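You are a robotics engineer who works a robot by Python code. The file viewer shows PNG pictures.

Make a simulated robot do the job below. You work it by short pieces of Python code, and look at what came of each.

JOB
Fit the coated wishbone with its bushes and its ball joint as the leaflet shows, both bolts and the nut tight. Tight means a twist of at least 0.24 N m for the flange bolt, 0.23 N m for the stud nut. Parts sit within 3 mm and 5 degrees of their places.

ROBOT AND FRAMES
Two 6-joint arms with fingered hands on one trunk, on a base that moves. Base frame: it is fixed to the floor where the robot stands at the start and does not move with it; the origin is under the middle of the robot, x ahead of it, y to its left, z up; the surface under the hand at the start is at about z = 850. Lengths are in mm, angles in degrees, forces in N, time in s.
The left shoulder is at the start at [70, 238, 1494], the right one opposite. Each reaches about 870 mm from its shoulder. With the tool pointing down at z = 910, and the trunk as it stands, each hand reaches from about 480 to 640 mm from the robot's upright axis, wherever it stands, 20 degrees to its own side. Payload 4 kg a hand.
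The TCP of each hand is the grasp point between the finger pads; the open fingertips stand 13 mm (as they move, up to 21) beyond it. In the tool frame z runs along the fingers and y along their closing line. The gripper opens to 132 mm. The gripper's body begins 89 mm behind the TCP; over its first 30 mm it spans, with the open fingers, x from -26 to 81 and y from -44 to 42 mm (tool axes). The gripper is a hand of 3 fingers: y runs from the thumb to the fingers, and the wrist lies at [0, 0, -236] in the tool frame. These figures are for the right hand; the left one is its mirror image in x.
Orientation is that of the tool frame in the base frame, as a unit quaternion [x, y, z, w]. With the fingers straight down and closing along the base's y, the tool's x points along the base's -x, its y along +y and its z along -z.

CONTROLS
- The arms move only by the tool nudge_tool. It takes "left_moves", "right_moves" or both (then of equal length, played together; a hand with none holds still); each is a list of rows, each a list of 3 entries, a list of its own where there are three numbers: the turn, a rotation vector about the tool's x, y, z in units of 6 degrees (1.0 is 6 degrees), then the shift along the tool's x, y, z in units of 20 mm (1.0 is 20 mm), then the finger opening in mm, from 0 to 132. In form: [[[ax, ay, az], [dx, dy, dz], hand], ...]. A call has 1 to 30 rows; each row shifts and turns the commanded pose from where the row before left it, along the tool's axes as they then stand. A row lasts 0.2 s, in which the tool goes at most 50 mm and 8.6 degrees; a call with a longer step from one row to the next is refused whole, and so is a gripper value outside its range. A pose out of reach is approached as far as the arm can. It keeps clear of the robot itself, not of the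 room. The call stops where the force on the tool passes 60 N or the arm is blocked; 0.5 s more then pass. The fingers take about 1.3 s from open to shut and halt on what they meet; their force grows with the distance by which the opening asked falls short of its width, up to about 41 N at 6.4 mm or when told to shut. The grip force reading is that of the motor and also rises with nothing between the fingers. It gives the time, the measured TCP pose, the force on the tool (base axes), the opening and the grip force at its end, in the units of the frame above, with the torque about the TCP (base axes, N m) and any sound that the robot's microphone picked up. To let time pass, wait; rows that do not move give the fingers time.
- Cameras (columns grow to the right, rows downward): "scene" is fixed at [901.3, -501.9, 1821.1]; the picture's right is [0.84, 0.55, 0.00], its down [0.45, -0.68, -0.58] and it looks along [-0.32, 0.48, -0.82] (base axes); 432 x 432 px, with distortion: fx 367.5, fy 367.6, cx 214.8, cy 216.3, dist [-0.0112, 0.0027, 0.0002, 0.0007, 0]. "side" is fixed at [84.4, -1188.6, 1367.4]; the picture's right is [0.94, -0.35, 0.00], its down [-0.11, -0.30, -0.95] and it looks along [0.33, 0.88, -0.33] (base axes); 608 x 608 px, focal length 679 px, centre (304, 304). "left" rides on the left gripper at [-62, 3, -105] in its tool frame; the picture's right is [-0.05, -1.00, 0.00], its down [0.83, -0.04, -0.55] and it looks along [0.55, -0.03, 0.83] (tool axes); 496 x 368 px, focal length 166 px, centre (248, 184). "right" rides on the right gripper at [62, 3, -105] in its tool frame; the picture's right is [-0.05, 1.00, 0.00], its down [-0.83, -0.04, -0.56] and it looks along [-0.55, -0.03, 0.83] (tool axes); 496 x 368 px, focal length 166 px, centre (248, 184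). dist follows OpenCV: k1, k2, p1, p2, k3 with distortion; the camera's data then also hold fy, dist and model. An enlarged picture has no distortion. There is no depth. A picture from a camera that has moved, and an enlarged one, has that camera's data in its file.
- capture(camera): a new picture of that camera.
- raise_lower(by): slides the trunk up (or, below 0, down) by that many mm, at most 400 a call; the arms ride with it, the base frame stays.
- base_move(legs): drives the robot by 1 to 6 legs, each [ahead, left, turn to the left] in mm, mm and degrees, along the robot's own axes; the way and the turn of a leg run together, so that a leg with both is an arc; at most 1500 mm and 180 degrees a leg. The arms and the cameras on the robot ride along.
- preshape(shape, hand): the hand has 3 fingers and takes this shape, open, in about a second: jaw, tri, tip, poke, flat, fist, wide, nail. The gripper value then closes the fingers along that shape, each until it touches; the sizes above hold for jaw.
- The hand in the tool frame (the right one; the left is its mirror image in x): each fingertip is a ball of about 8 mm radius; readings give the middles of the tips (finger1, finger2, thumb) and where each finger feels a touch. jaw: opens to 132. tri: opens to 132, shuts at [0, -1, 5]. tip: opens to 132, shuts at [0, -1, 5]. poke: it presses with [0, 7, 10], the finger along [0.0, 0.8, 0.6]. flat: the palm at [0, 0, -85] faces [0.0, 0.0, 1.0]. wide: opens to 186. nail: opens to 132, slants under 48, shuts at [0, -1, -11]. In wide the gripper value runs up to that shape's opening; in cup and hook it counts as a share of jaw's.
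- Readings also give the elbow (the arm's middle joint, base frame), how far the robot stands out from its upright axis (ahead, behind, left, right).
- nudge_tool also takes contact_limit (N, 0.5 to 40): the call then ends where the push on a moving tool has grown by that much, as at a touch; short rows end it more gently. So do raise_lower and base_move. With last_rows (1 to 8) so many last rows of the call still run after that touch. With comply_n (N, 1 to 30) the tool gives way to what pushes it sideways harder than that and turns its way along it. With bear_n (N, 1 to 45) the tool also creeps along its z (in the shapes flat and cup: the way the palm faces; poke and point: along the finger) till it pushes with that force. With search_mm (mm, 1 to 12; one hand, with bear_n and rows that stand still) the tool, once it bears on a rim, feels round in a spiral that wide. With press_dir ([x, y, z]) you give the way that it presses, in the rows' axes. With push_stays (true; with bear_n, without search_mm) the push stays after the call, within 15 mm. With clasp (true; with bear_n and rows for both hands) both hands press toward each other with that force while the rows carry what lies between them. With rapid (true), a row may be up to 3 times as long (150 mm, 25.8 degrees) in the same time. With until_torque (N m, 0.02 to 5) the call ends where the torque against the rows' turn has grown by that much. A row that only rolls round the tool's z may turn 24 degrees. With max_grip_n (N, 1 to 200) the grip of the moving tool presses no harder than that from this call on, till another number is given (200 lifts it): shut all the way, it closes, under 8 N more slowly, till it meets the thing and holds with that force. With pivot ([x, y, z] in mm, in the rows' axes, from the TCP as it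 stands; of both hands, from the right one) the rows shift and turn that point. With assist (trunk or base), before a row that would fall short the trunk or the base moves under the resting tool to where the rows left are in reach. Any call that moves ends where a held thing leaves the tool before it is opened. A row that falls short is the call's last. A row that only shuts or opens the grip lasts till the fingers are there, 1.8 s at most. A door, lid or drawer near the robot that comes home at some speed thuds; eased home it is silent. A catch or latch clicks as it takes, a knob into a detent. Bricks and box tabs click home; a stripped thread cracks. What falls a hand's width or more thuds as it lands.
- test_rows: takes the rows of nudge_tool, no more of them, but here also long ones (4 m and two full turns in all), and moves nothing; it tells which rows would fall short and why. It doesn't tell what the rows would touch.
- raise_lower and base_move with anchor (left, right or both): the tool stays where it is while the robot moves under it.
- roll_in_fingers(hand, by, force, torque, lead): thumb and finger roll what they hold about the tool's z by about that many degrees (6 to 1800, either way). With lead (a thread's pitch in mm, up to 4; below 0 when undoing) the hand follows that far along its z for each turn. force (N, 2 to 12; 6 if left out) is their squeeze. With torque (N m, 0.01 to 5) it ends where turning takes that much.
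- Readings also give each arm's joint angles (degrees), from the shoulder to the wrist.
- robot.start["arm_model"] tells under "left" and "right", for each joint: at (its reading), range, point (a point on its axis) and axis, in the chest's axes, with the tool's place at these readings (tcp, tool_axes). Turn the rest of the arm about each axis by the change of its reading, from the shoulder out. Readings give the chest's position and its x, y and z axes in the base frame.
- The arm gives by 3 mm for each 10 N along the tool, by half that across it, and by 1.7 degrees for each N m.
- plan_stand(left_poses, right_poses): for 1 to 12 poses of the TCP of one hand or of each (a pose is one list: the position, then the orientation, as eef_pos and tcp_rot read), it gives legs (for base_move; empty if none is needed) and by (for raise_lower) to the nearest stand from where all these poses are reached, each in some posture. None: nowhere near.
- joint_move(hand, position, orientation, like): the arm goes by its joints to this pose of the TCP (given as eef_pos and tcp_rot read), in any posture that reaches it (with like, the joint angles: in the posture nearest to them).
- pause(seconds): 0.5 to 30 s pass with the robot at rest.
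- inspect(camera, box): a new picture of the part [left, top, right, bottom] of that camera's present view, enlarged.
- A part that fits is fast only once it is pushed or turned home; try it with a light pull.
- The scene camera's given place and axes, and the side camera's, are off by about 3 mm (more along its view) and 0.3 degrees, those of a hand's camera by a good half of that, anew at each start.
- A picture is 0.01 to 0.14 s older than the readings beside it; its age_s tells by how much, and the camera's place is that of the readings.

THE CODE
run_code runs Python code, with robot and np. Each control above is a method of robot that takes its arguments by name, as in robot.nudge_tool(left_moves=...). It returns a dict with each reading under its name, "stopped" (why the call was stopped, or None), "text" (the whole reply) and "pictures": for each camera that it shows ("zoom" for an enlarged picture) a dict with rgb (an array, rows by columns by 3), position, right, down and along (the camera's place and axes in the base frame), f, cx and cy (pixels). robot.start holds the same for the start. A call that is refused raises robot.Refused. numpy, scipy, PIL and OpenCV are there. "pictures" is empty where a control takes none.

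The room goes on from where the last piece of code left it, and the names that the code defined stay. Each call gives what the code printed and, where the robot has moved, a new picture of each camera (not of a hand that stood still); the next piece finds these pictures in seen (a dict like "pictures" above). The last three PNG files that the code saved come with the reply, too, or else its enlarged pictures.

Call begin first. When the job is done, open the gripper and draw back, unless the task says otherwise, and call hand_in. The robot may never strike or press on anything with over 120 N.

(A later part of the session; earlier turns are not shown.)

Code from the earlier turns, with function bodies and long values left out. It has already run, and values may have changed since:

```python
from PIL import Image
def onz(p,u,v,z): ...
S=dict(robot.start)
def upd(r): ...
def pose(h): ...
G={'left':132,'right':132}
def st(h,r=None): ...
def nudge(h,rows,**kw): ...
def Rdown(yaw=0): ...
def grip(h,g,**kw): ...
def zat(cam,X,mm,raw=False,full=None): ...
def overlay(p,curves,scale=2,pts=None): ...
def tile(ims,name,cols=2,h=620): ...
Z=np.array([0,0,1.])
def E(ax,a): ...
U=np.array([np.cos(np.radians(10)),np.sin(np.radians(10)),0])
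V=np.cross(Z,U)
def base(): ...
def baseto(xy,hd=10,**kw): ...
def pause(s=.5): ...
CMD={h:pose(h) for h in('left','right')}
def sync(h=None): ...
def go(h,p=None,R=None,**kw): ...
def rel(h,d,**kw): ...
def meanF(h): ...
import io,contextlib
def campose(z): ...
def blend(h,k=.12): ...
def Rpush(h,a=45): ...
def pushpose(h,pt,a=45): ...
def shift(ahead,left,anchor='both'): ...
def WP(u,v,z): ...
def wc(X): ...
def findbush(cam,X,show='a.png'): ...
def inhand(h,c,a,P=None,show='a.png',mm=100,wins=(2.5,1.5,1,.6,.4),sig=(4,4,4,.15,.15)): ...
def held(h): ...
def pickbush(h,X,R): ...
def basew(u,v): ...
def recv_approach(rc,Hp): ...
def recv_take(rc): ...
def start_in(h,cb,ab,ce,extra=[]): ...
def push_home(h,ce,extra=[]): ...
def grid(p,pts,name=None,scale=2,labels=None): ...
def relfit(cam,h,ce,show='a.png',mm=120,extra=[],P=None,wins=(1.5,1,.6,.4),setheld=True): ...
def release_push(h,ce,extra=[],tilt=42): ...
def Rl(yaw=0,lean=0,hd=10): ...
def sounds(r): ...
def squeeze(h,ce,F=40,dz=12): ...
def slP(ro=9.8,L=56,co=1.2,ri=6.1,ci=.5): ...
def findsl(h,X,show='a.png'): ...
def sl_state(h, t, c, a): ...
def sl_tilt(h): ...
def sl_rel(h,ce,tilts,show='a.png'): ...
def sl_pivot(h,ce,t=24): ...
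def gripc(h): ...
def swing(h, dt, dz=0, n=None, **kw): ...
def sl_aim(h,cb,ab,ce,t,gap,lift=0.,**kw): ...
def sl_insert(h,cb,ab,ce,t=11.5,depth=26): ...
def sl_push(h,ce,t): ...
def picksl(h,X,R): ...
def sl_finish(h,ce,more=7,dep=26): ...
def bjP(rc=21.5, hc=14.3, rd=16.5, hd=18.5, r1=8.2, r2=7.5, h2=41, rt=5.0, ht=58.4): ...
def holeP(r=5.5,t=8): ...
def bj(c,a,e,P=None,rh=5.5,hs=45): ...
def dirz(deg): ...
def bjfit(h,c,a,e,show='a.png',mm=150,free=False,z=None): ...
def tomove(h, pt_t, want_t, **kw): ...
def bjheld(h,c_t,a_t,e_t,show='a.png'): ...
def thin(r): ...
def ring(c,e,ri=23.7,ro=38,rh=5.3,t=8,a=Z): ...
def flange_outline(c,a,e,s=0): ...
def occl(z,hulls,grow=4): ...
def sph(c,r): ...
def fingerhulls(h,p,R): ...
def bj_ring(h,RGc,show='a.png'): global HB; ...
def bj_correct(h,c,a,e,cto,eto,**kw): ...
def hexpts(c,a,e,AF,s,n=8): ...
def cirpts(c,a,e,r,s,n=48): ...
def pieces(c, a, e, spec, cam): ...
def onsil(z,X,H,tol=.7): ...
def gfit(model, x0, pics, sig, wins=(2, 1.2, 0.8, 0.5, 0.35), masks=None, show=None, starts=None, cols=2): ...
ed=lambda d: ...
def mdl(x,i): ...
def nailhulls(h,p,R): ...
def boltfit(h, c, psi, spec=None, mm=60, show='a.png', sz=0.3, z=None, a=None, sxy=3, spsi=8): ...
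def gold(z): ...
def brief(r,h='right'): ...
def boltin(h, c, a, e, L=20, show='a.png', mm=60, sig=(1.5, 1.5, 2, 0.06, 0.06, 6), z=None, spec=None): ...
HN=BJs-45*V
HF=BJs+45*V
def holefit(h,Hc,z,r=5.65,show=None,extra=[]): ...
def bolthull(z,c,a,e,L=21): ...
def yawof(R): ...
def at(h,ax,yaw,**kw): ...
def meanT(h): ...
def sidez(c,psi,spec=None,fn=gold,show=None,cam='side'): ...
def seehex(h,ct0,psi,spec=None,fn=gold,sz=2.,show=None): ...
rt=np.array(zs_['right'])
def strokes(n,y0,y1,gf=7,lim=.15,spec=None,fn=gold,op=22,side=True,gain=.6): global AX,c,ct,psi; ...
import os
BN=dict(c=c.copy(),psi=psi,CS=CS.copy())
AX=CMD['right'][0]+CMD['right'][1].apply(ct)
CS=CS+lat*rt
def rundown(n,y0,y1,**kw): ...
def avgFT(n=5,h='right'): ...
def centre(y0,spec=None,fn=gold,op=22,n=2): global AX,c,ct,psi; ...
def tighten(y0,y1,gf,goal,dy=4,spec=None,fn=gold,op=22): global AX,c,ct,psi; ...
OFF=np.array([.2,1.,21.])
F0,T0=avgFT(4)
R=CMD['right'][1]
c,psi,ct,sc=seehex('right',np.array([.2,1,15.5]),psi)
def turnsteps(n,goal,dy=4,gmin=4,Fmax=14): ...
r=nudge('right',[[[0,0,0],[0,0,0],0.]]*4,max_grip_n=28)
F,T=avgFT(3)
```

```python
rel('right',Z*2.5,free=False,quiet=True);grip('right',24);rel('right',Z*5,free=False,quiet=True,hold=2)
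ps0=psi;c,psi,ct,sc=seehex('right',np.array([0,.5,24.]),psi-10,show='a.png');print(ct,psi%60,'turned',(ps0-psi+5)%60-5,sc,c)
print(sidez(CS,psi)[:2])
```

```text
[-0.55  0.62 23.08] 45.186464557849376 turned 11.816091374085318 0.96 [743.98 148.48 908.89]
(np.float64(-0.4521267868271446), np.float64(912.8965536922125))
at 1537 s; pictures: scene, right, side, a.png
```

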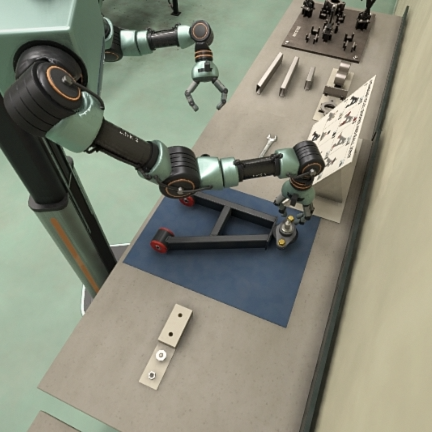

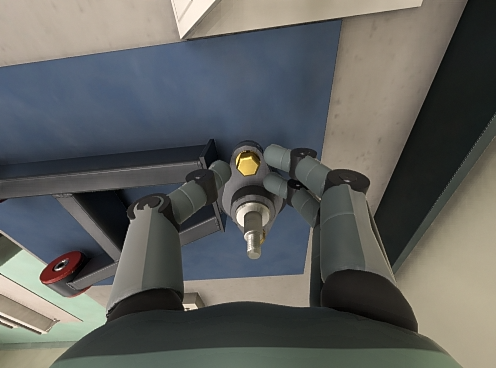

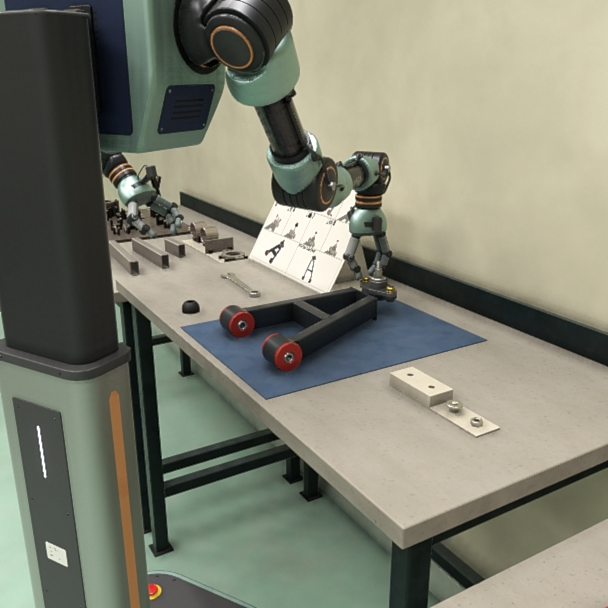

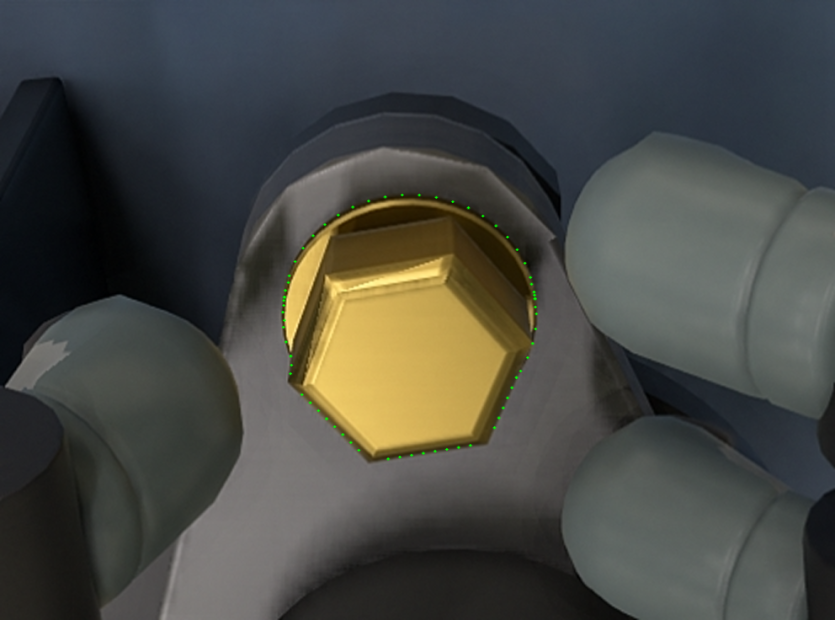

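```python
def tipgrip(y0,gf=200,bear=3.5,OF=(-.6,.4,21.)):
    global OFF,AX,F0,T0,c,psi,ct
    OFF=np.array(OF);centre(y0,op=20,n=4)
    F0,T0=avgFT(8);print('zero',F0.round(1),T0.round(3))
    rel('right',-Z*2.5,free=False,quiet=True)
    r=nudge('right',[[[0,0,0],[0,0,0],20.]]*10,bear_n=bear);print(S['right_mean force'],S.get('right_touch'));sync('right')
    c,psi,ct,sc=seehex('right',np.array([-.5,.3,17.]),psi);print(ct,psi%60,sc)
    r=nudge('right',[[[0,0,0],[0,0,0],0.]]*4,max_grip_n=10);print(S['right_mean force'],S['right_fingertips'],S.get('right_touch'))
    r=nudge('right',[[[0,0,0],[0,0,0],0.]]*3,max_grip_n=gf);F,T=avgFT(2);print((F-F0).round(1),(T-T0).round(3),S['right_grip_force'],S['right_fingertips'],S.get('right_touch'))
sync('right');AX=CMD['right'][0]+CMD['right'][1].apply(ct)
tipgrip(-42)
if S['right_finger_gap']>5: turnsteps(6,.33,dy=3)
tile([zat('right',c,70)['rgb'],zat('side',c,60)['rgb']],'a.png')
```

```text
centred [-0.8  0.6 21.1] flat 45.5 0.94
zero [0.1 0.1 0. ] [0. 0. 0.]
[-0.54, -0.6, 2.76] [None, None, [-1.6, -21.9, 13.7]]
[-0.76  0.5  17.09] 44.91543360686683 0.96
[-1.39, -1.19, 3.36] [[12.4, 11.3, 4.6], [-11.7, 10.8, 3.8], [-0.5, -13.1, 3.1]] [[5.9, 8.6, 8.2], [-4.9, 9.3, 6.5], [-1.6, -8.7, 7.5]]
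[-3.5 -2.5  3.8] [ 0.16 -0.13 -0.04] 40.7 [[12.4, 11.3, 4.6], [-11.8, 10.5, 5.0], [0.3, -12.0, 3.1]] [[6.7, 8.2, 12.2], [-6.9, 9.0, 11.5], [0.1, -6.8, 3.6]]
yaw -45.3 Tz -0.07 -0.058 F [-3.  -0.9  9. ] gap 8.7 gf 41.1 [[7.1, 6.3, 12.0], [-7.0, 7.8, 12.3], [0.2, -5.1, 7.4]] 
yaw -47.8 Tz 0.22 0.105 F [-1.6 -0.9  9.2] gap 8.7 gf 40.8 [[7.7, 6.4, 11.7], [-7.0, 8.3, 13.0], [2.4, -5.3, 8.2]] 
yaw -50.6 Tz 0.23 0.095 F [-1.1 -1.   8.9] gap 8.8 gf 41.7 [[7.1, 5.8, 12.3], [-6.7, 9.1, 13.1], [3.1, -5.9, 9.4]] 
yaw -53.7 Tz 0.22 0.112 F [-0.2 -0.4  8.9] gap 8.8 gf 41.2 [[6.9, 5.7, 12.5], [-6.4, 9.1, 12.6], [2.2, -4.6, 9.5]] 
yaw -57.0 Tz 0.16 0.069 F [-0.7 -1.   8.9] gap 9.1 gf 41.0 [[6.5, 5.1, 12.8], [-6.9, 9.3, 12.8], [1.3, -5.3, 9.3]] 
yaw -59.7 Tz 0.23 0.045 F [-0.1 -0.6  8.8] gap 9.2 gf 41.0 [[6.5, 6.5, 11.7], [-7.0, 9.5, 12.8], [1.6, -5.9, 9.2]]
at 1562 s; pictures: scene, right, side, a.png
```

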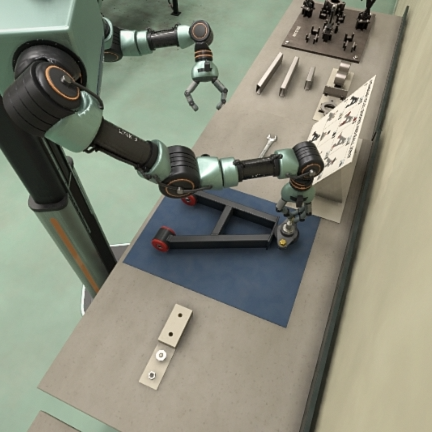

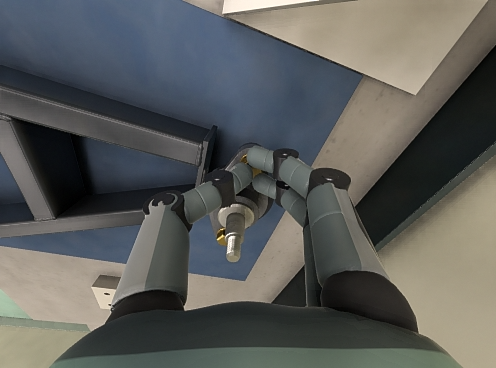

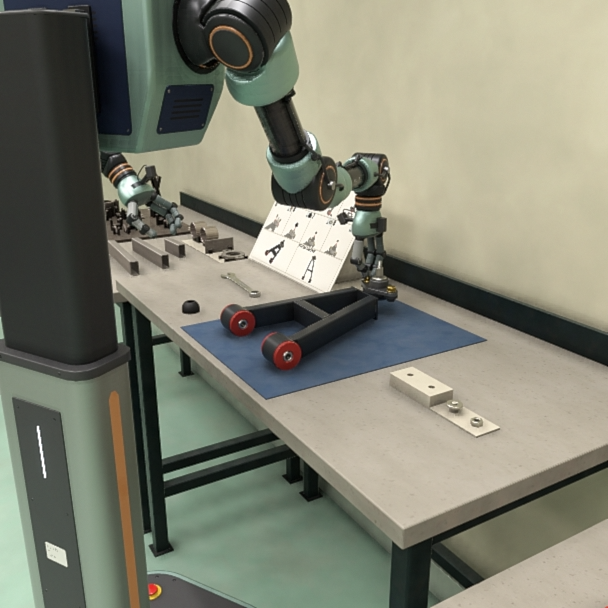

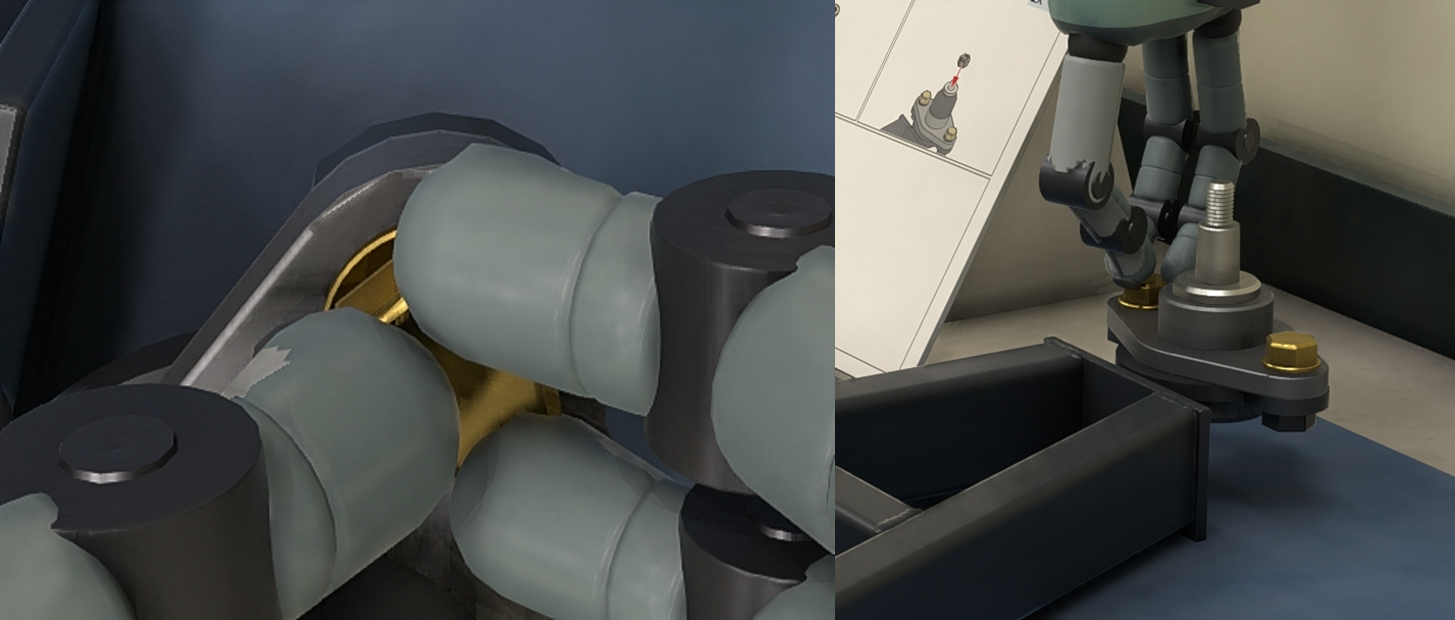

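```python
nudge('right',[[[0,0,0],[0,0,0],0.]]*2,max_grip_n=7)
rel('right',Z*2.5,free=False,quiet=True);grip('right',24);rel('right',Z*5,free=False,quiet=True,hold=2)
ps0=psi;c,psi,ct,sc=seehex('right',np.array([0,.5,24.]),psi);print(ct,psi%60,'turned',(ps0-psi+5)%60-5,sc,c)
BF=dict(c=c.copy(),psi=psi,CS=CS.copy())
sync('right');go('right',CMD['right'][0]+Z*6,Rdown(-80),quiet=True);go('right',HF*[1,1,0]+[0,0,1000],step=15,quiet=True)
go('right',HN*[1,1,0]+[0,0,1000],step=20,quiet=True)
upd(robot.preshape(shape='nail',hand='right'));G['right']=132;grip('right',22)
go('right',HN+Z*30,step=15,hold=2)
c,psi,ct,sc=seehex('right',np.array([0,0,29.]),BN['psi'],show='a.png');print(c,ct,psi,BN['psi'],sc)
```

```text
[-1.44  5.33 22.54] 38.70540510060573 turned 6.2100285062610965 0.97 [747.73 150.06 908.73]
right t 1575.4 p [760.6  60.6 940.5] z [-0.  0. -1.] y [ 0.98  0.17 -0.  ] F [-0.7, 0.6, -0.2] T [-0.01, -0.01, -0.01] gap 22.8 gf 0.1 stop None
   err [1.19 0.22 0.6 ] 0.2
[761.48  61.44 909.18] [ 0.7   1.09 30.96] -1578.4698535066204 -1577.557598690681 0.91
at 1575 s; pictures: scene, right, side, a.png
```

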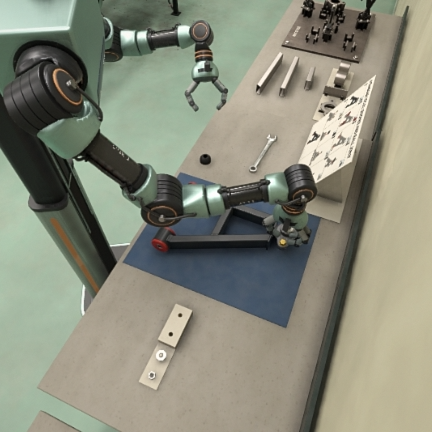

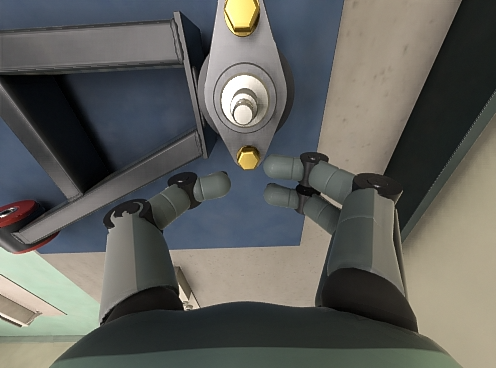

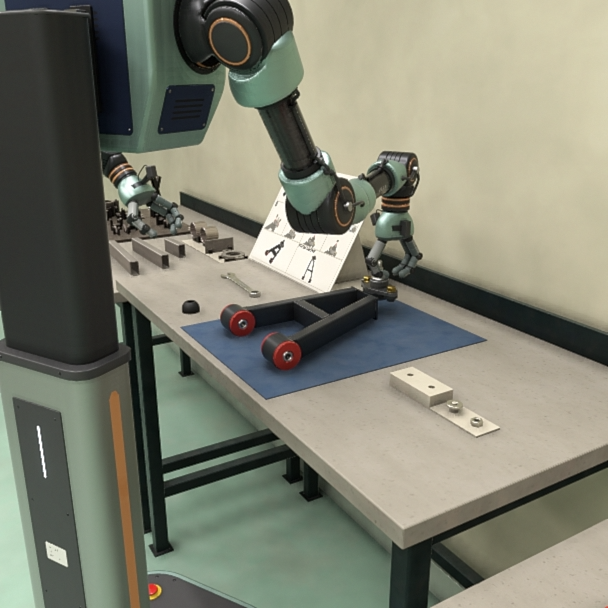

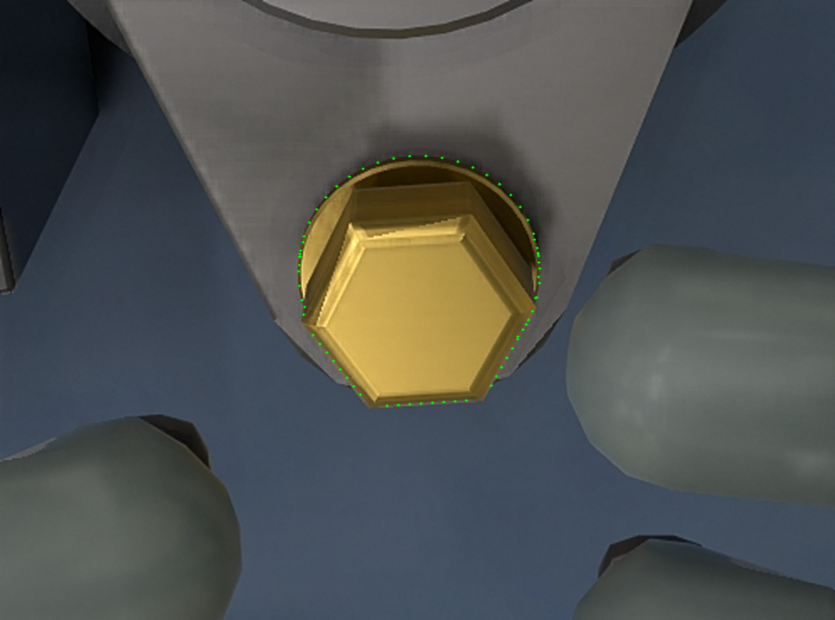

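```python
AX=CMD['right'][0]+CMD['right'][1].apply(ct)
OFF=np.array([.2,1.,8.]);centre(-80,n=2)
OFF=np.array([.0,1.,.4])
CS=BN['CS']+np.array([2.5,1.5,0]);lat,CS[2],_=sidez(CS,psi);CS=CS+lat*rt;print(lat,CS)
def rundown(n,y0,y1,**kw):
    for k in range(n):
        ps=psi;z0=CS[2]
        with contextlib.redirect_stdout(io.StringIO()) as o: strokes(1,y0,y1,**kw)
        t=o.getvalue().strip();print(t);tz=float(t.split('Tz ')[1].split()[0])
        if 'stopped' in t or psi-ps>-20 or len(t.split('\n'))>1 or tz>.085 or (-66<psi-ps<-56): break
rundown(12,-68,-118,lim=.12)
_,_,zs_=sidez(CS,psi)
tile([np.array(Image.open('t.png')),zs_['rgb'][200:400,200:400]],'a.png');os.remove('t.png')
```

```text
centred [0.4 0.8 7.6] flat 42.3 0.87
0.21421440999939192 [759.74  62.67 913.22]
1583 d-48 psi -1626 ct [-0.3  1.   0.5] [0.5 1.8 1. ] sc 0.89 side -0.2 913.17 F [ 0.3 -1.5 -0.3] [ 1.2 -1.6 -0. ] Tz 0.0 gap 10.9
1591 d-44 psi -1669 ct [-0.3  1.9  0.6] [-0.9  2.2  0.9] sc 0.92 side 0.1 912.99 F [ 1.1 -1.7 -0.1] [ 1.6 -1.3 -0. ] Tz 0.01 gap 11.3
1598 d-40 psi -1709 ct [-1.8  1.7  0.6] [-1.1  1.8  0.8] sc 0.94 side -0.0 912.79 F [ 0.8  0.3 -0.4] [ 1.1 -0.6  0. ] Tz 0.02 gap 10.5
1606 d-49 psi -1758 ct [-1.   0.7  1.4] [-0.8  1.5  0.6] sc 0.93 side -0.0 912.48 F [ 1.3  0.4 -0.1] [ 0.8 -1.5 -0.2] Tz 0.0 gap 11.5
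1613 d-76 psi -1834 ct [-0.9  1.4  1.1] [ 0.5 -0.2  0.5] sc 0.95 side 0.5 912.53 F [0.6 0.6 0.3] [-0.1  1.   0.5] Tz 0.01 gap 13.1
1622 d-62 psi -1896 ct [0.6 0.5 0.8] [-0.6  0.9  0. ] sc 0.95 side 0.6 912.48 F [2.3 1.8 0.2] [ 1.2 -0.7  0.3] Tz -0.01 gap 11.1
at 1622 s; pictures: scene, right, side, a.png
```

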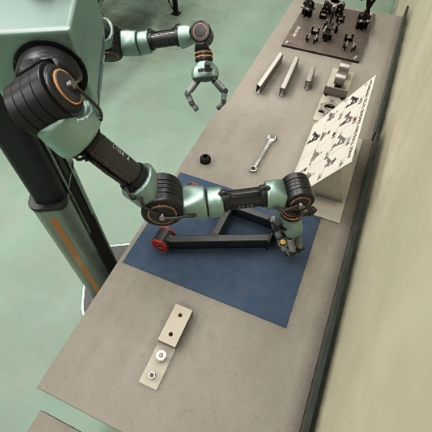

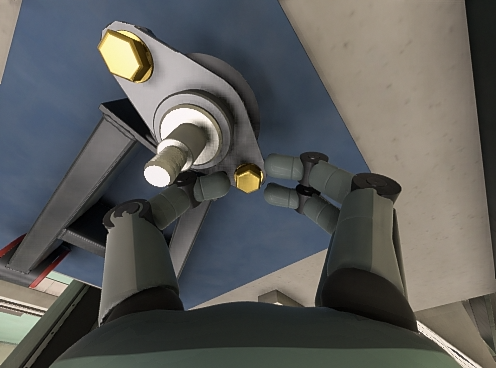

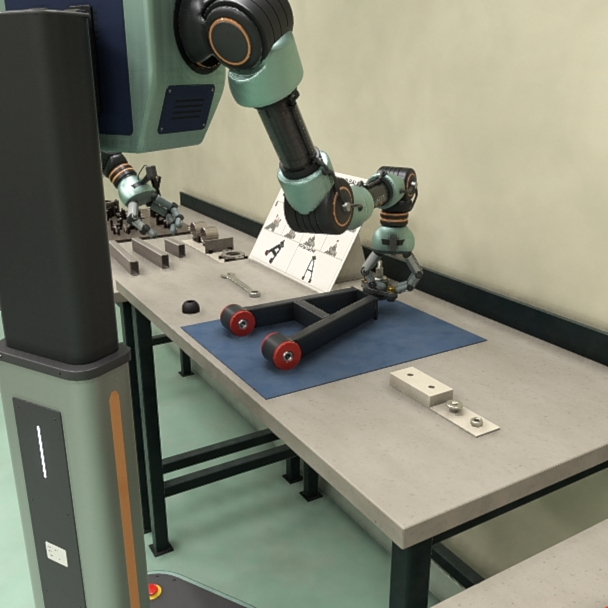

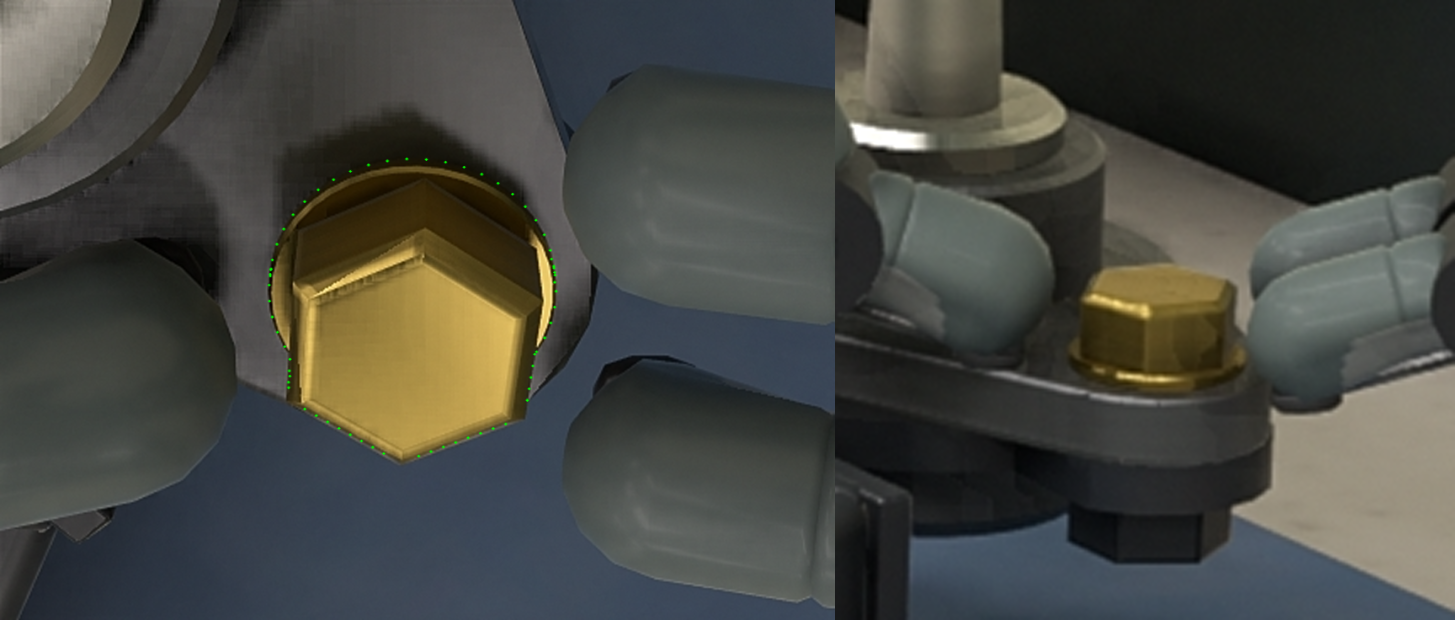

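```python
BN=dict(c=c.copy(),psi=psi,CS=CS.copy())
at('right',AX,-85,g=26,astep=8.4);sync('right')
rel('right',Z*75,quiet=True,step=15,free=False);sync('right')
b,hd=base();print(b,hd)
go('right',(b+E('z',hd).apply([460,-270,0]))*[1,1,0]+[0,0,985],Rl(-70,10,hd),step=30,quiet=True)
baseto(b,10);pause();sync()
st('left');print(wc(pose('left')[0]))
go('left',pose('left')[0]-U*30,Rl(-45,25),step=30,quiet=True)
basew(-330,180)
SPc=WP(156,400,0)*[1,1,0]+[0,0,853]
go('left',SPc+Z*110+V*10,Rdown(-80),g=60,step=30,hold=2);print(S['left_joint angles'])
sv=[zat('left',SPc,260)]
tile([sv[0]['rgb'],zat('side',SPc,200)['rgb']],'a.png')
```

```text
[161.1 -86.8   0. ] 39.7
base [159.6, -89.9, 9.5] None [163.6, -86.8, 1424.2]
left t 1629.0 p [ 513.8  191.4 1021.6] z [ 0.11 -0.7  -0.7 ] y [ 0.99  0.16 -0.  ] F [0.4, -1.0, 0.6] T [-0.01, -0.02, 0.01] gap 59.3 gf 0.2 stop None
[113.91 186.45 139.6 ]
base [78.1, 114.3, 9.4] None [78.2, 113.8, 1424.6]
left t 1636.7 p [515.7 420.2 963.2] z [-0. -0. -1.] y [ 0.98  0.18 -0.  ] F [0.0, -0.3, -0.2] T [-0.01, -0.02, 0.02] gap 59.3 gf 0.0 stop None
   err [-0.73  1.34  0.2 ] 0.27
[13.7, -1.0, 0.0, 96.4, -0.8, -110.1, 0.4]
at 1637 s; pictures: scene, right, left, side, a.png
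```

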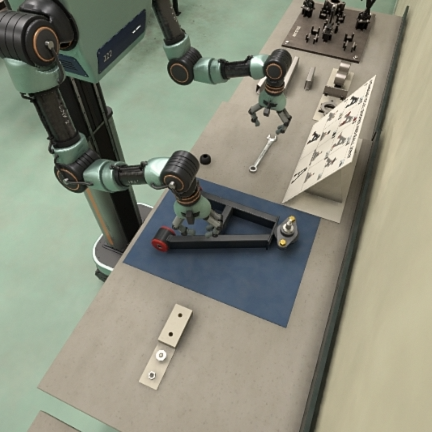

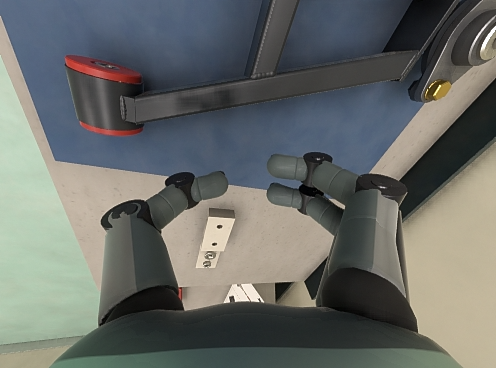

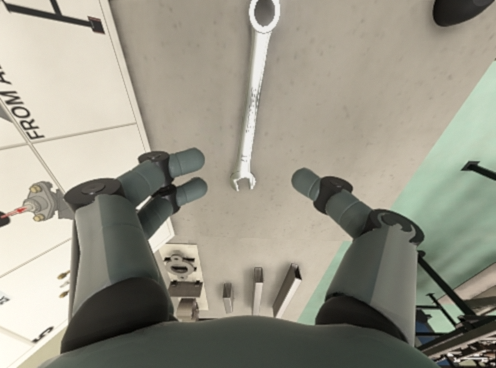

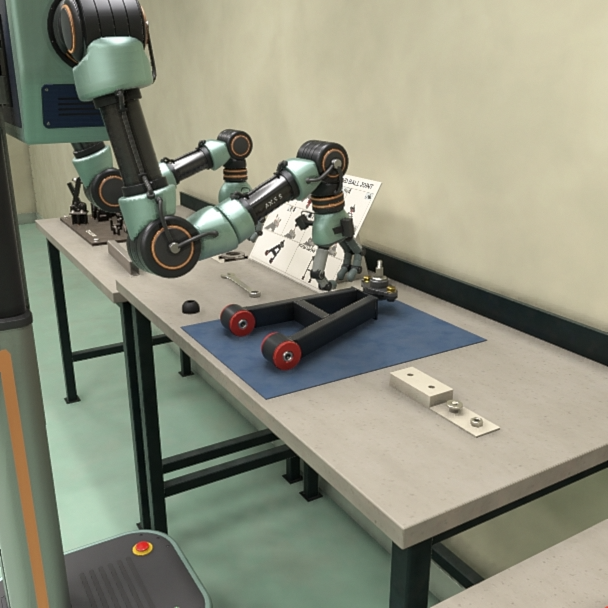

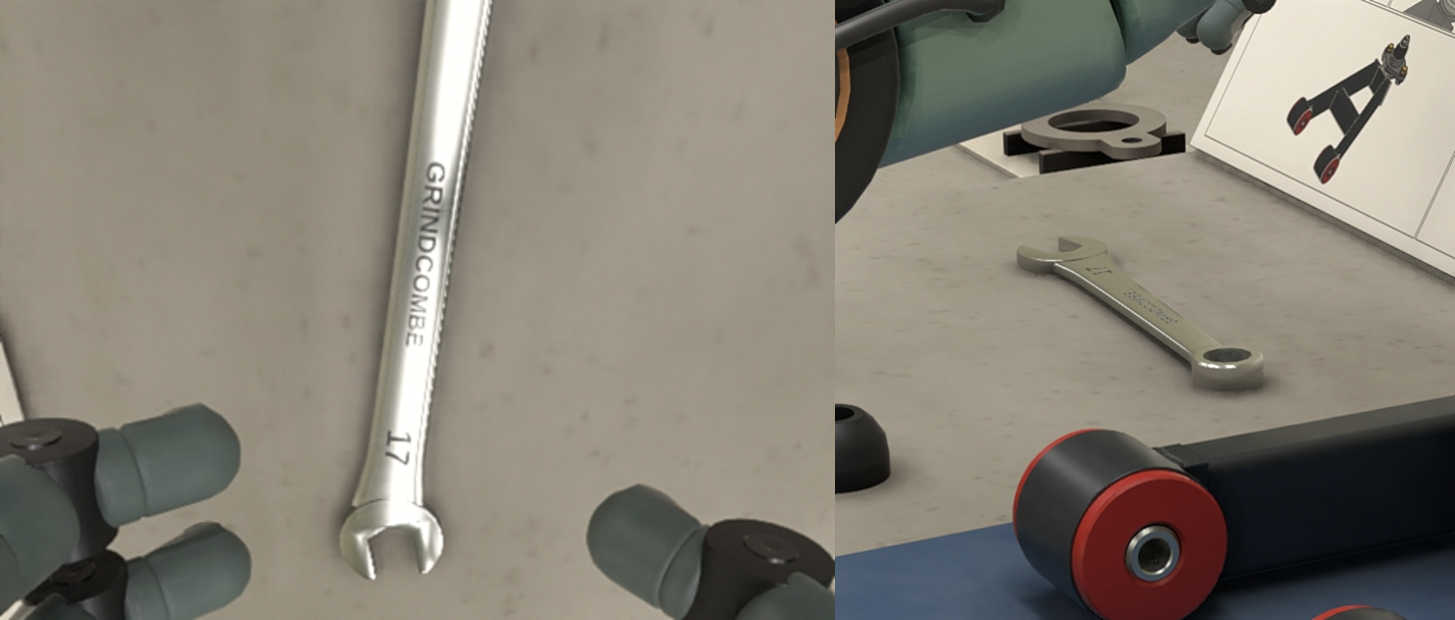

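```python
RG=WP(149,308,0)*[1,1,0]+[0,0,860];OE=WP(163,492,0)*[1,1,0]+[0,0,857]
go('left',RG+V*55+Z*35,g=60,hold=2,quiet=True);za=zat('left',RG,60);za2=zat('left',SPc,120)
go('left',OE+V*50+Z*35,g=60,hold=2,quiet=True);zb=zat('left',OE,70)
zc=zat('side',RG,60);zd=zat('side',OE,60)
tile([za['rgb'],zb['rgb'],za2['rgb'],zc['rgb'][150:450,150:450]],'a.png')
```

```text
at 1640 s; pictures: scene, left, side, a.png
```

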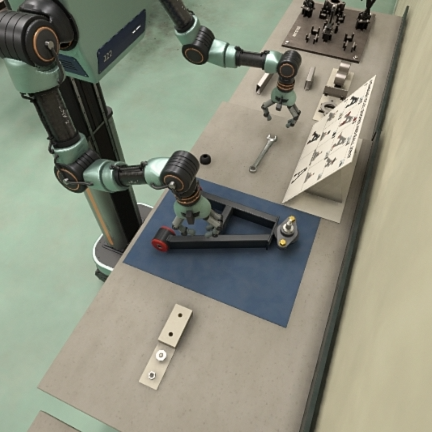

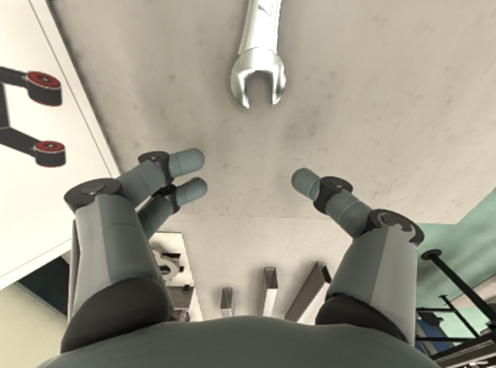

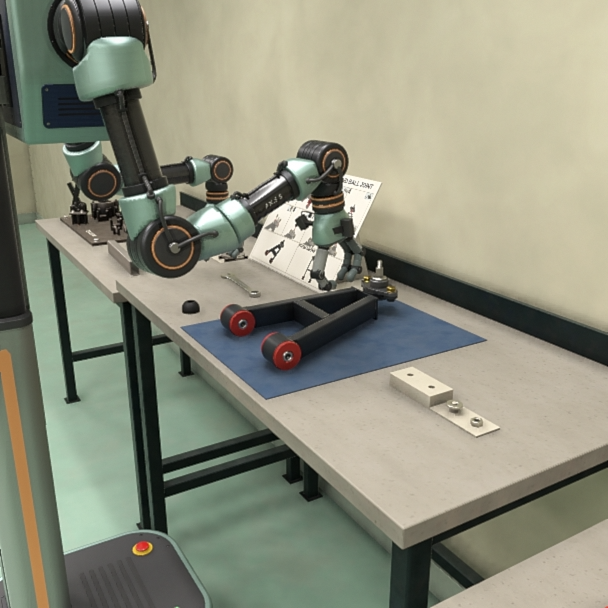

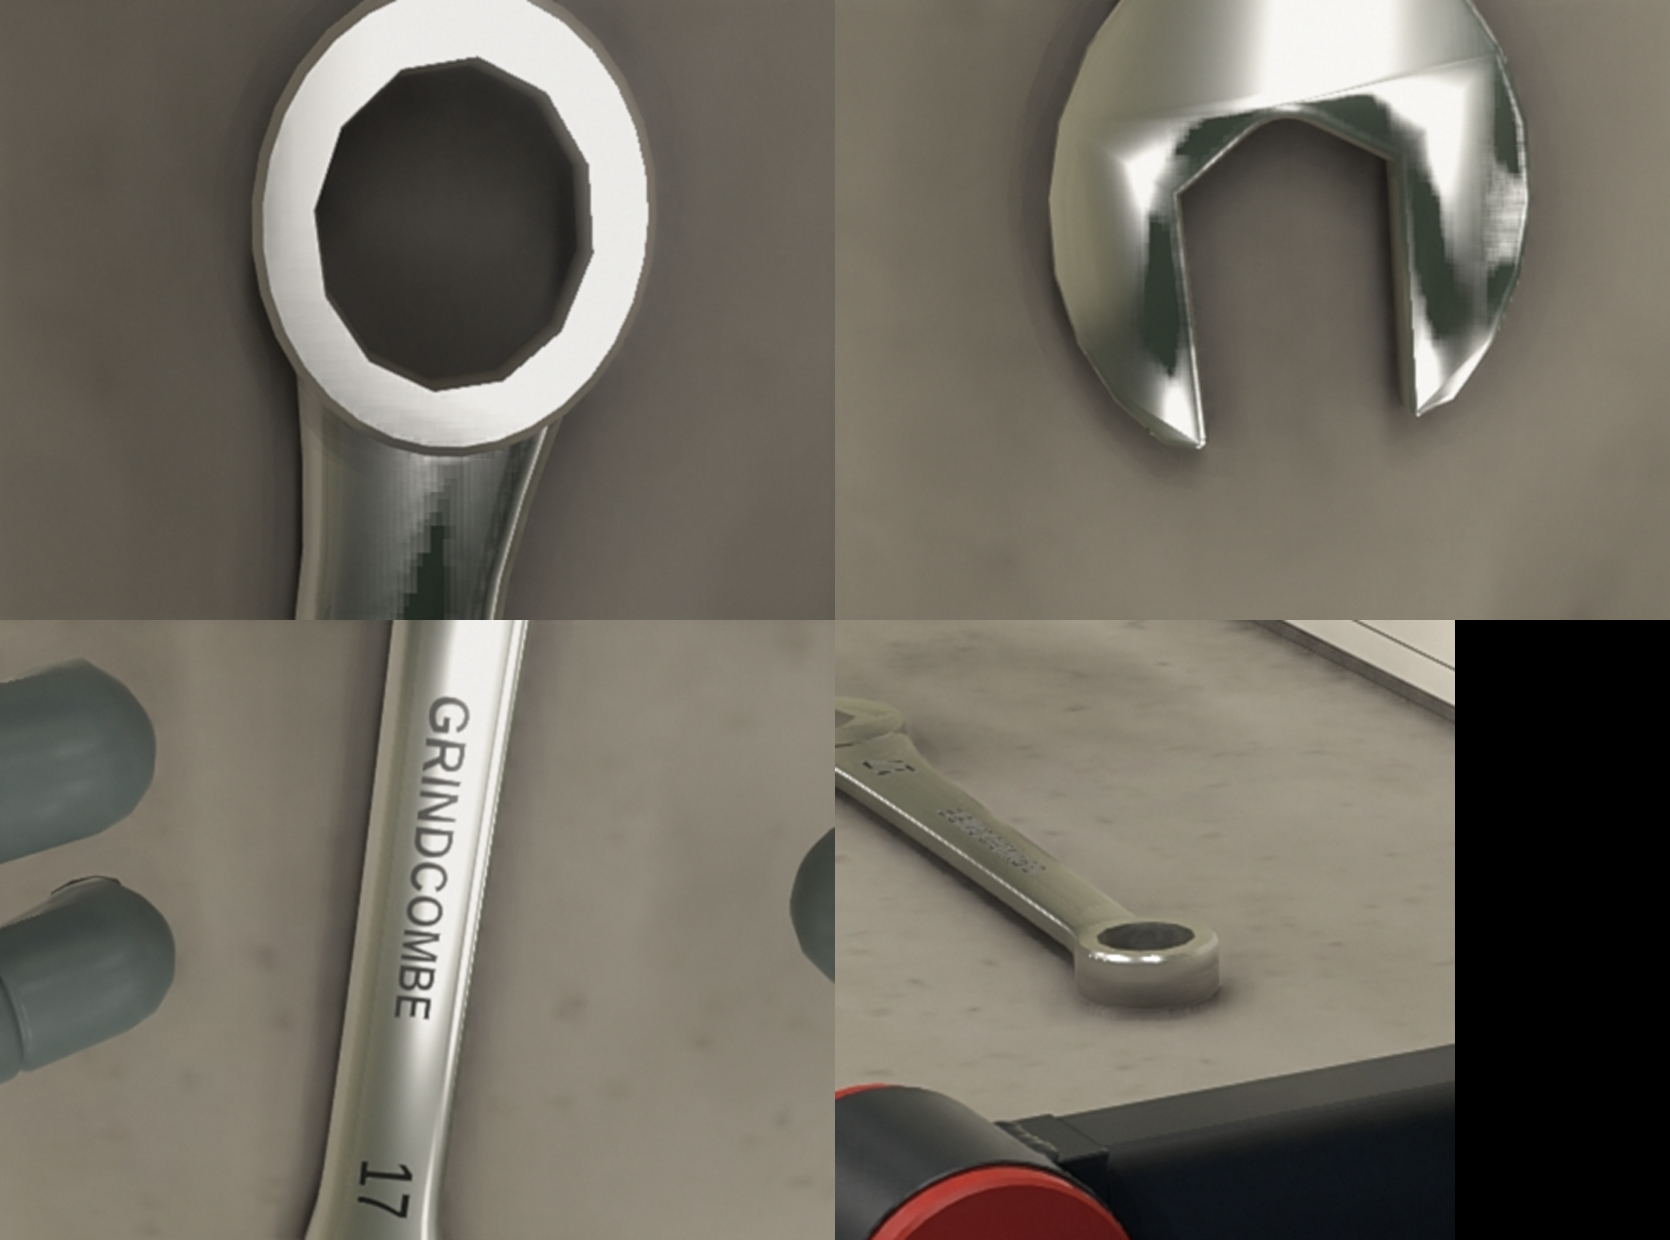

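```python
k=368/620
def P_(z,u,v,h): return onz(z,u*k,v*k,h)
ringv=[(478,58),(547,93),(589,163),(594,251),(561,333),(503,380),(436,391),(369,359),(326,296),(314,209),(342,128),(402,70)]
for h in(859,861):
    Q=np.array([P_(za,u,v,h) for u,v in ringv]);cR=Q.mean(0);print(h,cR,np.linalg.norm(Q-cR,axis=1).round(2))
print('ring outer',np.linalg.norm(P_(za,252,215,859)-P_(za,655,205,859)))
oe={'Lin':(1180-835,193),'Ltip':(1204-835,445),'Rin':(1390-835,160),'Rtip':(1416-835,412),'apex':(1290-835,118),'Lout':(1050-835,205),'Rout':(1528-835,190)}
Qo={n:P_(zb,u,v,857) for n,(u,v) in oe.items()}
for n,q in Qo.items(): print(n,q,wc(q))
dj=(Qo['Ltip']-Qo['Lin']+Qo['Rtip']-Qo['Rin']);dj/=np.linalg.norm(dj);nj=np.cross(Z,dj)
print('jaw dir',np.degrees(np.arctan2(dj[1],dj[0])),{n:(round((q-Qo['apex'])@dj,1),round((q-Qo['apex'])@nj,1)) for n,q in Qo.items()})
H_=[P_(za2,u,v-620,855) for u,v in((393,622),(528,622),(331,1150),(446,1150))];print(H_,np.linalg.norm(H_[0]-H_[1]),np.linalg.norm(H_[2]-H_[3]))
dh=(H_[2]+H_[3]-H_[0]-H_[1]);print('handle dir',np.degrees(np.arctan2(dh[1],dh[0])),'len',np.linalg.norm(Qo['apex']-cR),np.degrees(np.arctan2(*(Qo['apex']-cR)[1::-1])))
tile([zd['rgb'][150:450,150:450],zat('left',OE+V*0-V*15,90)['rgb']],'a.png')
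```

```text
859 [526.27 312.44 859.  ] [ 9.91  9.97 10.03 10.   10.04  9.95  9.97  9.94  9.98 10.04  9.93  9.95]
861 [526.37 312.45 861.  ] [9.77 9.83 9.89 9.86 9.9  9.81 9.83 9.79 9.84 9.9  9.79 9.81]
ring outer 28.356449210702937
Lin [517.28 494.57 857.  ] [169.98 484.41 -25.  ]
Ltip [511.21 512.22 857.  ] [167.07 502.85 -25.  ]
Rin [501.55 488.67 857.  ] [153.46 481.34 -25.  ]
Rtip [493.99 505.58 857.  ] [148.96 499.3  -25.  ]
apex [509.98 487.8  857.  ] [161.61 479.01 -25.  ]
Lout [527.27 497.71 857.  ] [180.37 485.77 -25.  ]
Rout [490.19 488.11 857.  ] [142.18 482.76 -25.  ]
jaw dir 111.51509903796844 {'Lin': (np.float64(3.6), np.float64(-9.3)), 'Ltip': (np.float64(22.3), np.float64(-10.1)), 'Rin': (np.float64(3.9), np.float64(7.5)), 'Rtip': (np.float64(22.4), np.float64(8.4)), 'apex': (np.float64(0.0), np.float64(0.0)), 'Lout': (np.float64(2.9), np.float64(-19.7)), 'Rout': (np.float64(7.6), np.float64(18.3))}
[array([530.27, 364.15, 855.  ]), array([514.36, 360.52, 855.  ]), array([523.52, 451.63, 855.  ]), array([505.58, 447.61, 855.  ])] 16.3213352496312 18.384580030382274
handle dir 95.0811909985185 len 176.16401870606526 95.34060517073466
at 1640 s; pictures: a.png
```

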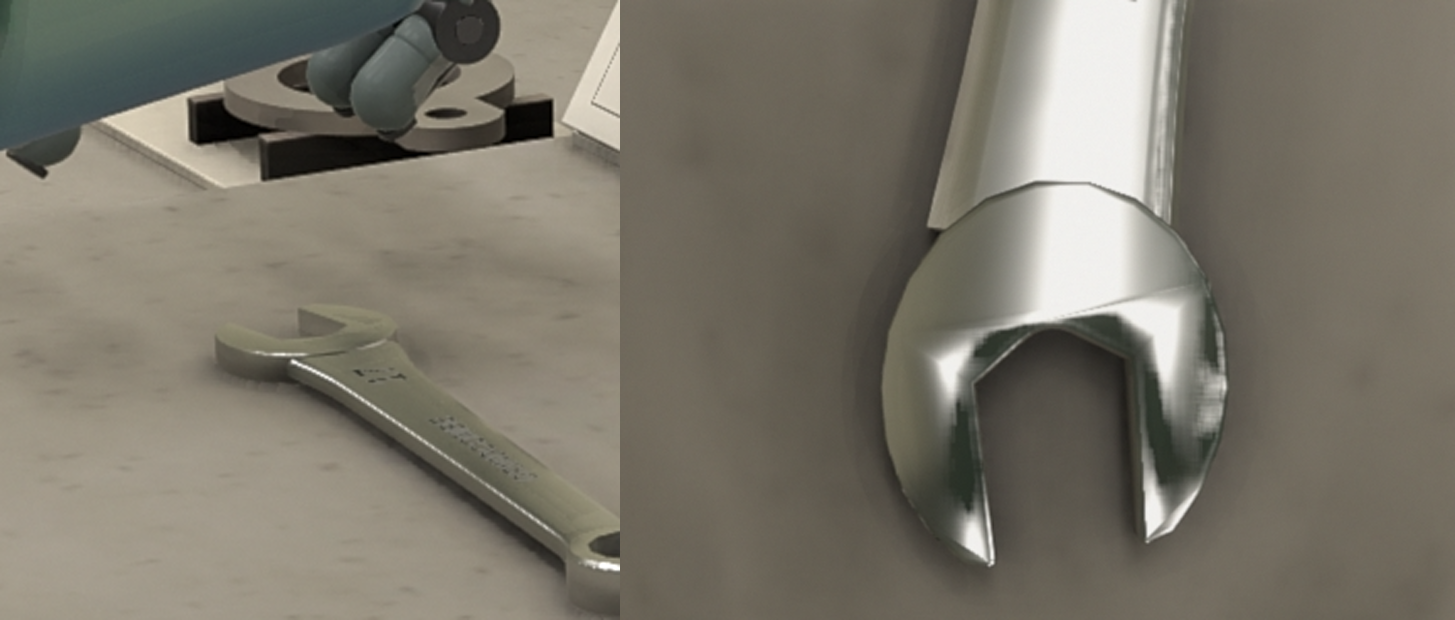

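```python
SP0=dict(ring=np.array([526.3,312.4,859.]),dir=95.2)
GP=np.array([517.1,420.,850.3]);Rs=Rdown(-84.8)
sync('left');go('left',GP+Z*45,Rs,g=30,step=25,quiet=True)
go('left',GP+Z*14,Rs,step=10,hold=2)
z=zat('left',GP+Z*4,70);p,R=campose(z)
ln=lambda o:np.array([GP+Z*4+ed(95.2)*s+ed(5.2)*o for s in np.arange(-40,41,2.)])
tile([overlay(z,[ln(8.6),ln(-8.6),[GP+Z*4]]),zat('side',GP,60)['rgb']],'a.png');print(R.inv().apply(GP-p),S['left_fingertips'])
```

```text
left t 1642.5 p [516.6 420.5 864.3] z [ 0.  0. -1.] y [1.   0.09 0.  ] F [-0.1, 0.6, 0.3] T [-0.01, -0.05, -0.01] gap 30.8 gf 0.1 stop None
   err [-0.5  0.5  0. ] 0.28
[ 0.5  -1.78 13.36] [[-12.1, 23.4, -9.7], [11.8, 23.2, -10.4], [0.2, -24.1, -12.1]]
at 1643 s; pictures: scene, left, side, a.png
```

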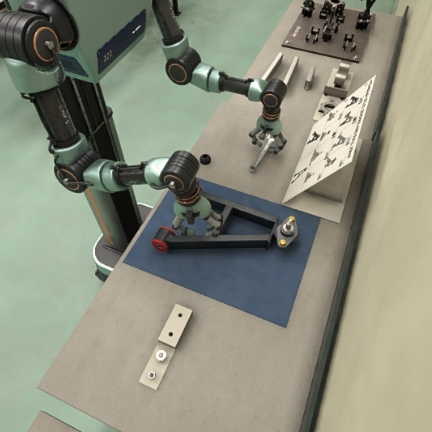

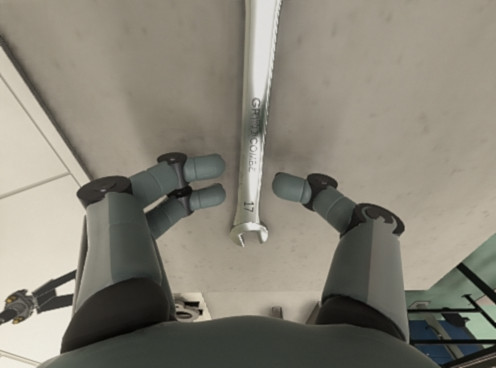

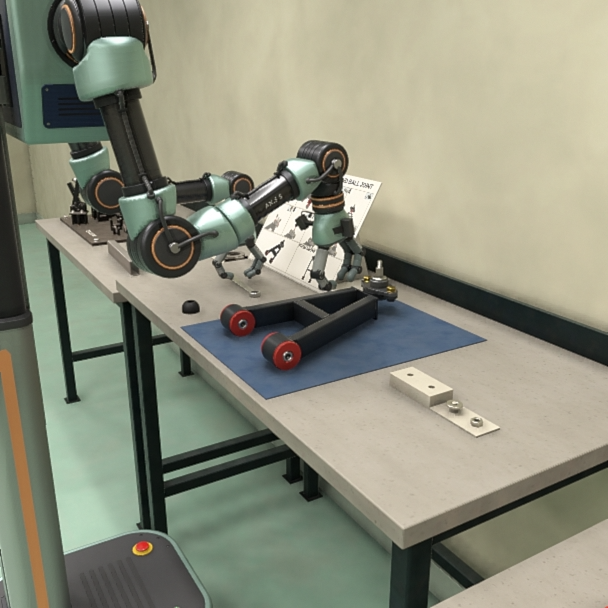

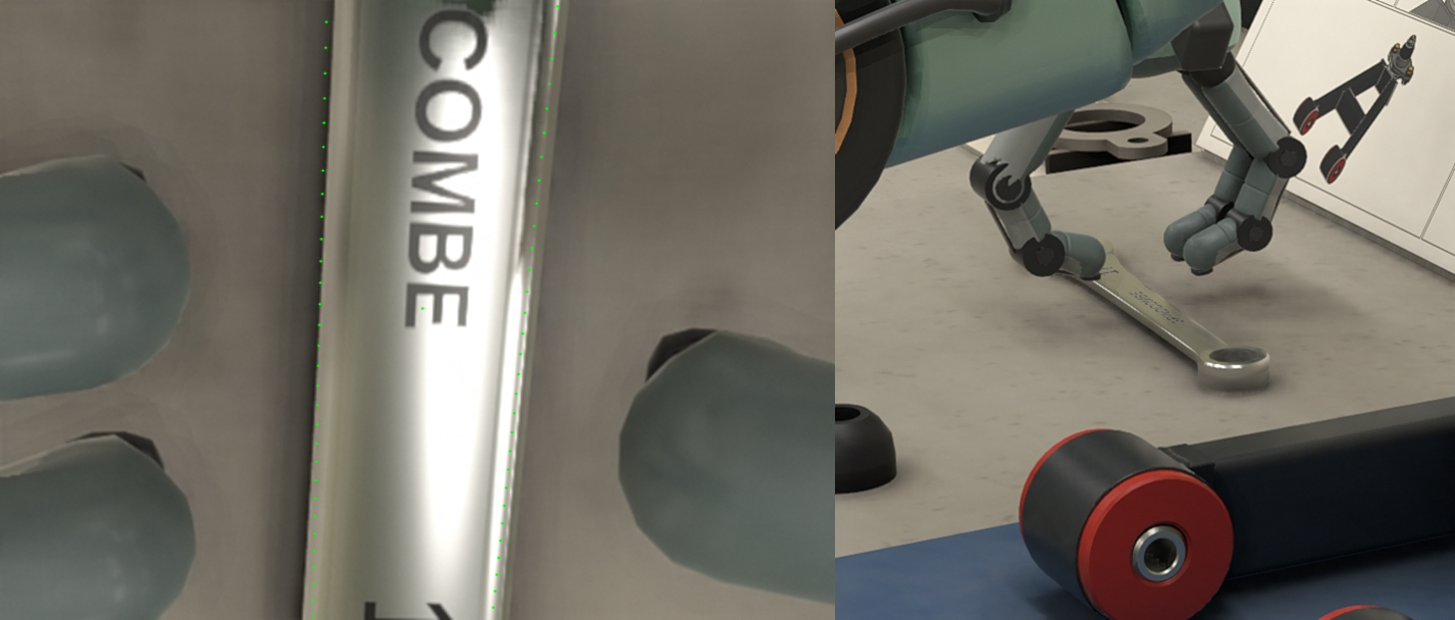

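```python
R=CMD['left'][1];rel('left',R.apply([0,-1.7,12]),step=4,hold=2,free=False,quiet=True)
FL0,TL0=avgFT(6,'left');print(FL0,TL0)
r=nudge('left',[[[0,0,0],[0,0,0],28.]]*12,bear_n=3);brief(r,'left')
r=nudge('left',[[[0,0,0],[0,0,0],0.]]*6,bear_n=3,max_grip_n=6);brief(r,'left');sync('left');st('left')
tile([zat('left',GP+Z*4,70)['rgb'],zat('side',GP,60)['rgb']],'a.png')
```

```text
[-0.19 -0.01 -0.15] [ 0. -0.  0.]
left_mean force: [0.05, -0.09, 1.93] | left_finger_gap: 28.7 | left_grip_force: 0.1 | left_fingertips: [[-11.8, 21.4, -10.7], [12.9, 22.1, -10.2], [0.0, -22.9, -12.3]] | left_touch: [[-10.8, 16.9, -2.7], [11.9, 16.8, -2.9], [-0.6, -22.6, -3.4]] | left joints allow a turn about the tool's z of: [160.0, -170.0]
left_mean force: [0.09, -0.21, 2.65] | left_finger_gap: 16.3 | left_grip_force: 6.0 | left_fingertips: [[-11.5, 13.7, -12.2], [12.1, 14.9, -11.7], [0.6, -16.2, -12.7]] | left_touch: [[-11.7, 8.9, -8.5], [11.9, 9.7, -8.7], [0.5, -10.0, -9.5]] | left joints allow a turn about the tool's z of: [160.0, -170.0]
left t 1650.9 p [514.8 420.4 844.7] z [ 0.  0. -1.] y [1.   0.09 0.  ] F [-0.2, -0.7, 1.9] T [-0.03, 0.01, 0.03] gap 16.3 gf 6.0 stop None
at 1651 s; pictures: scene, left, side, a.png
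```

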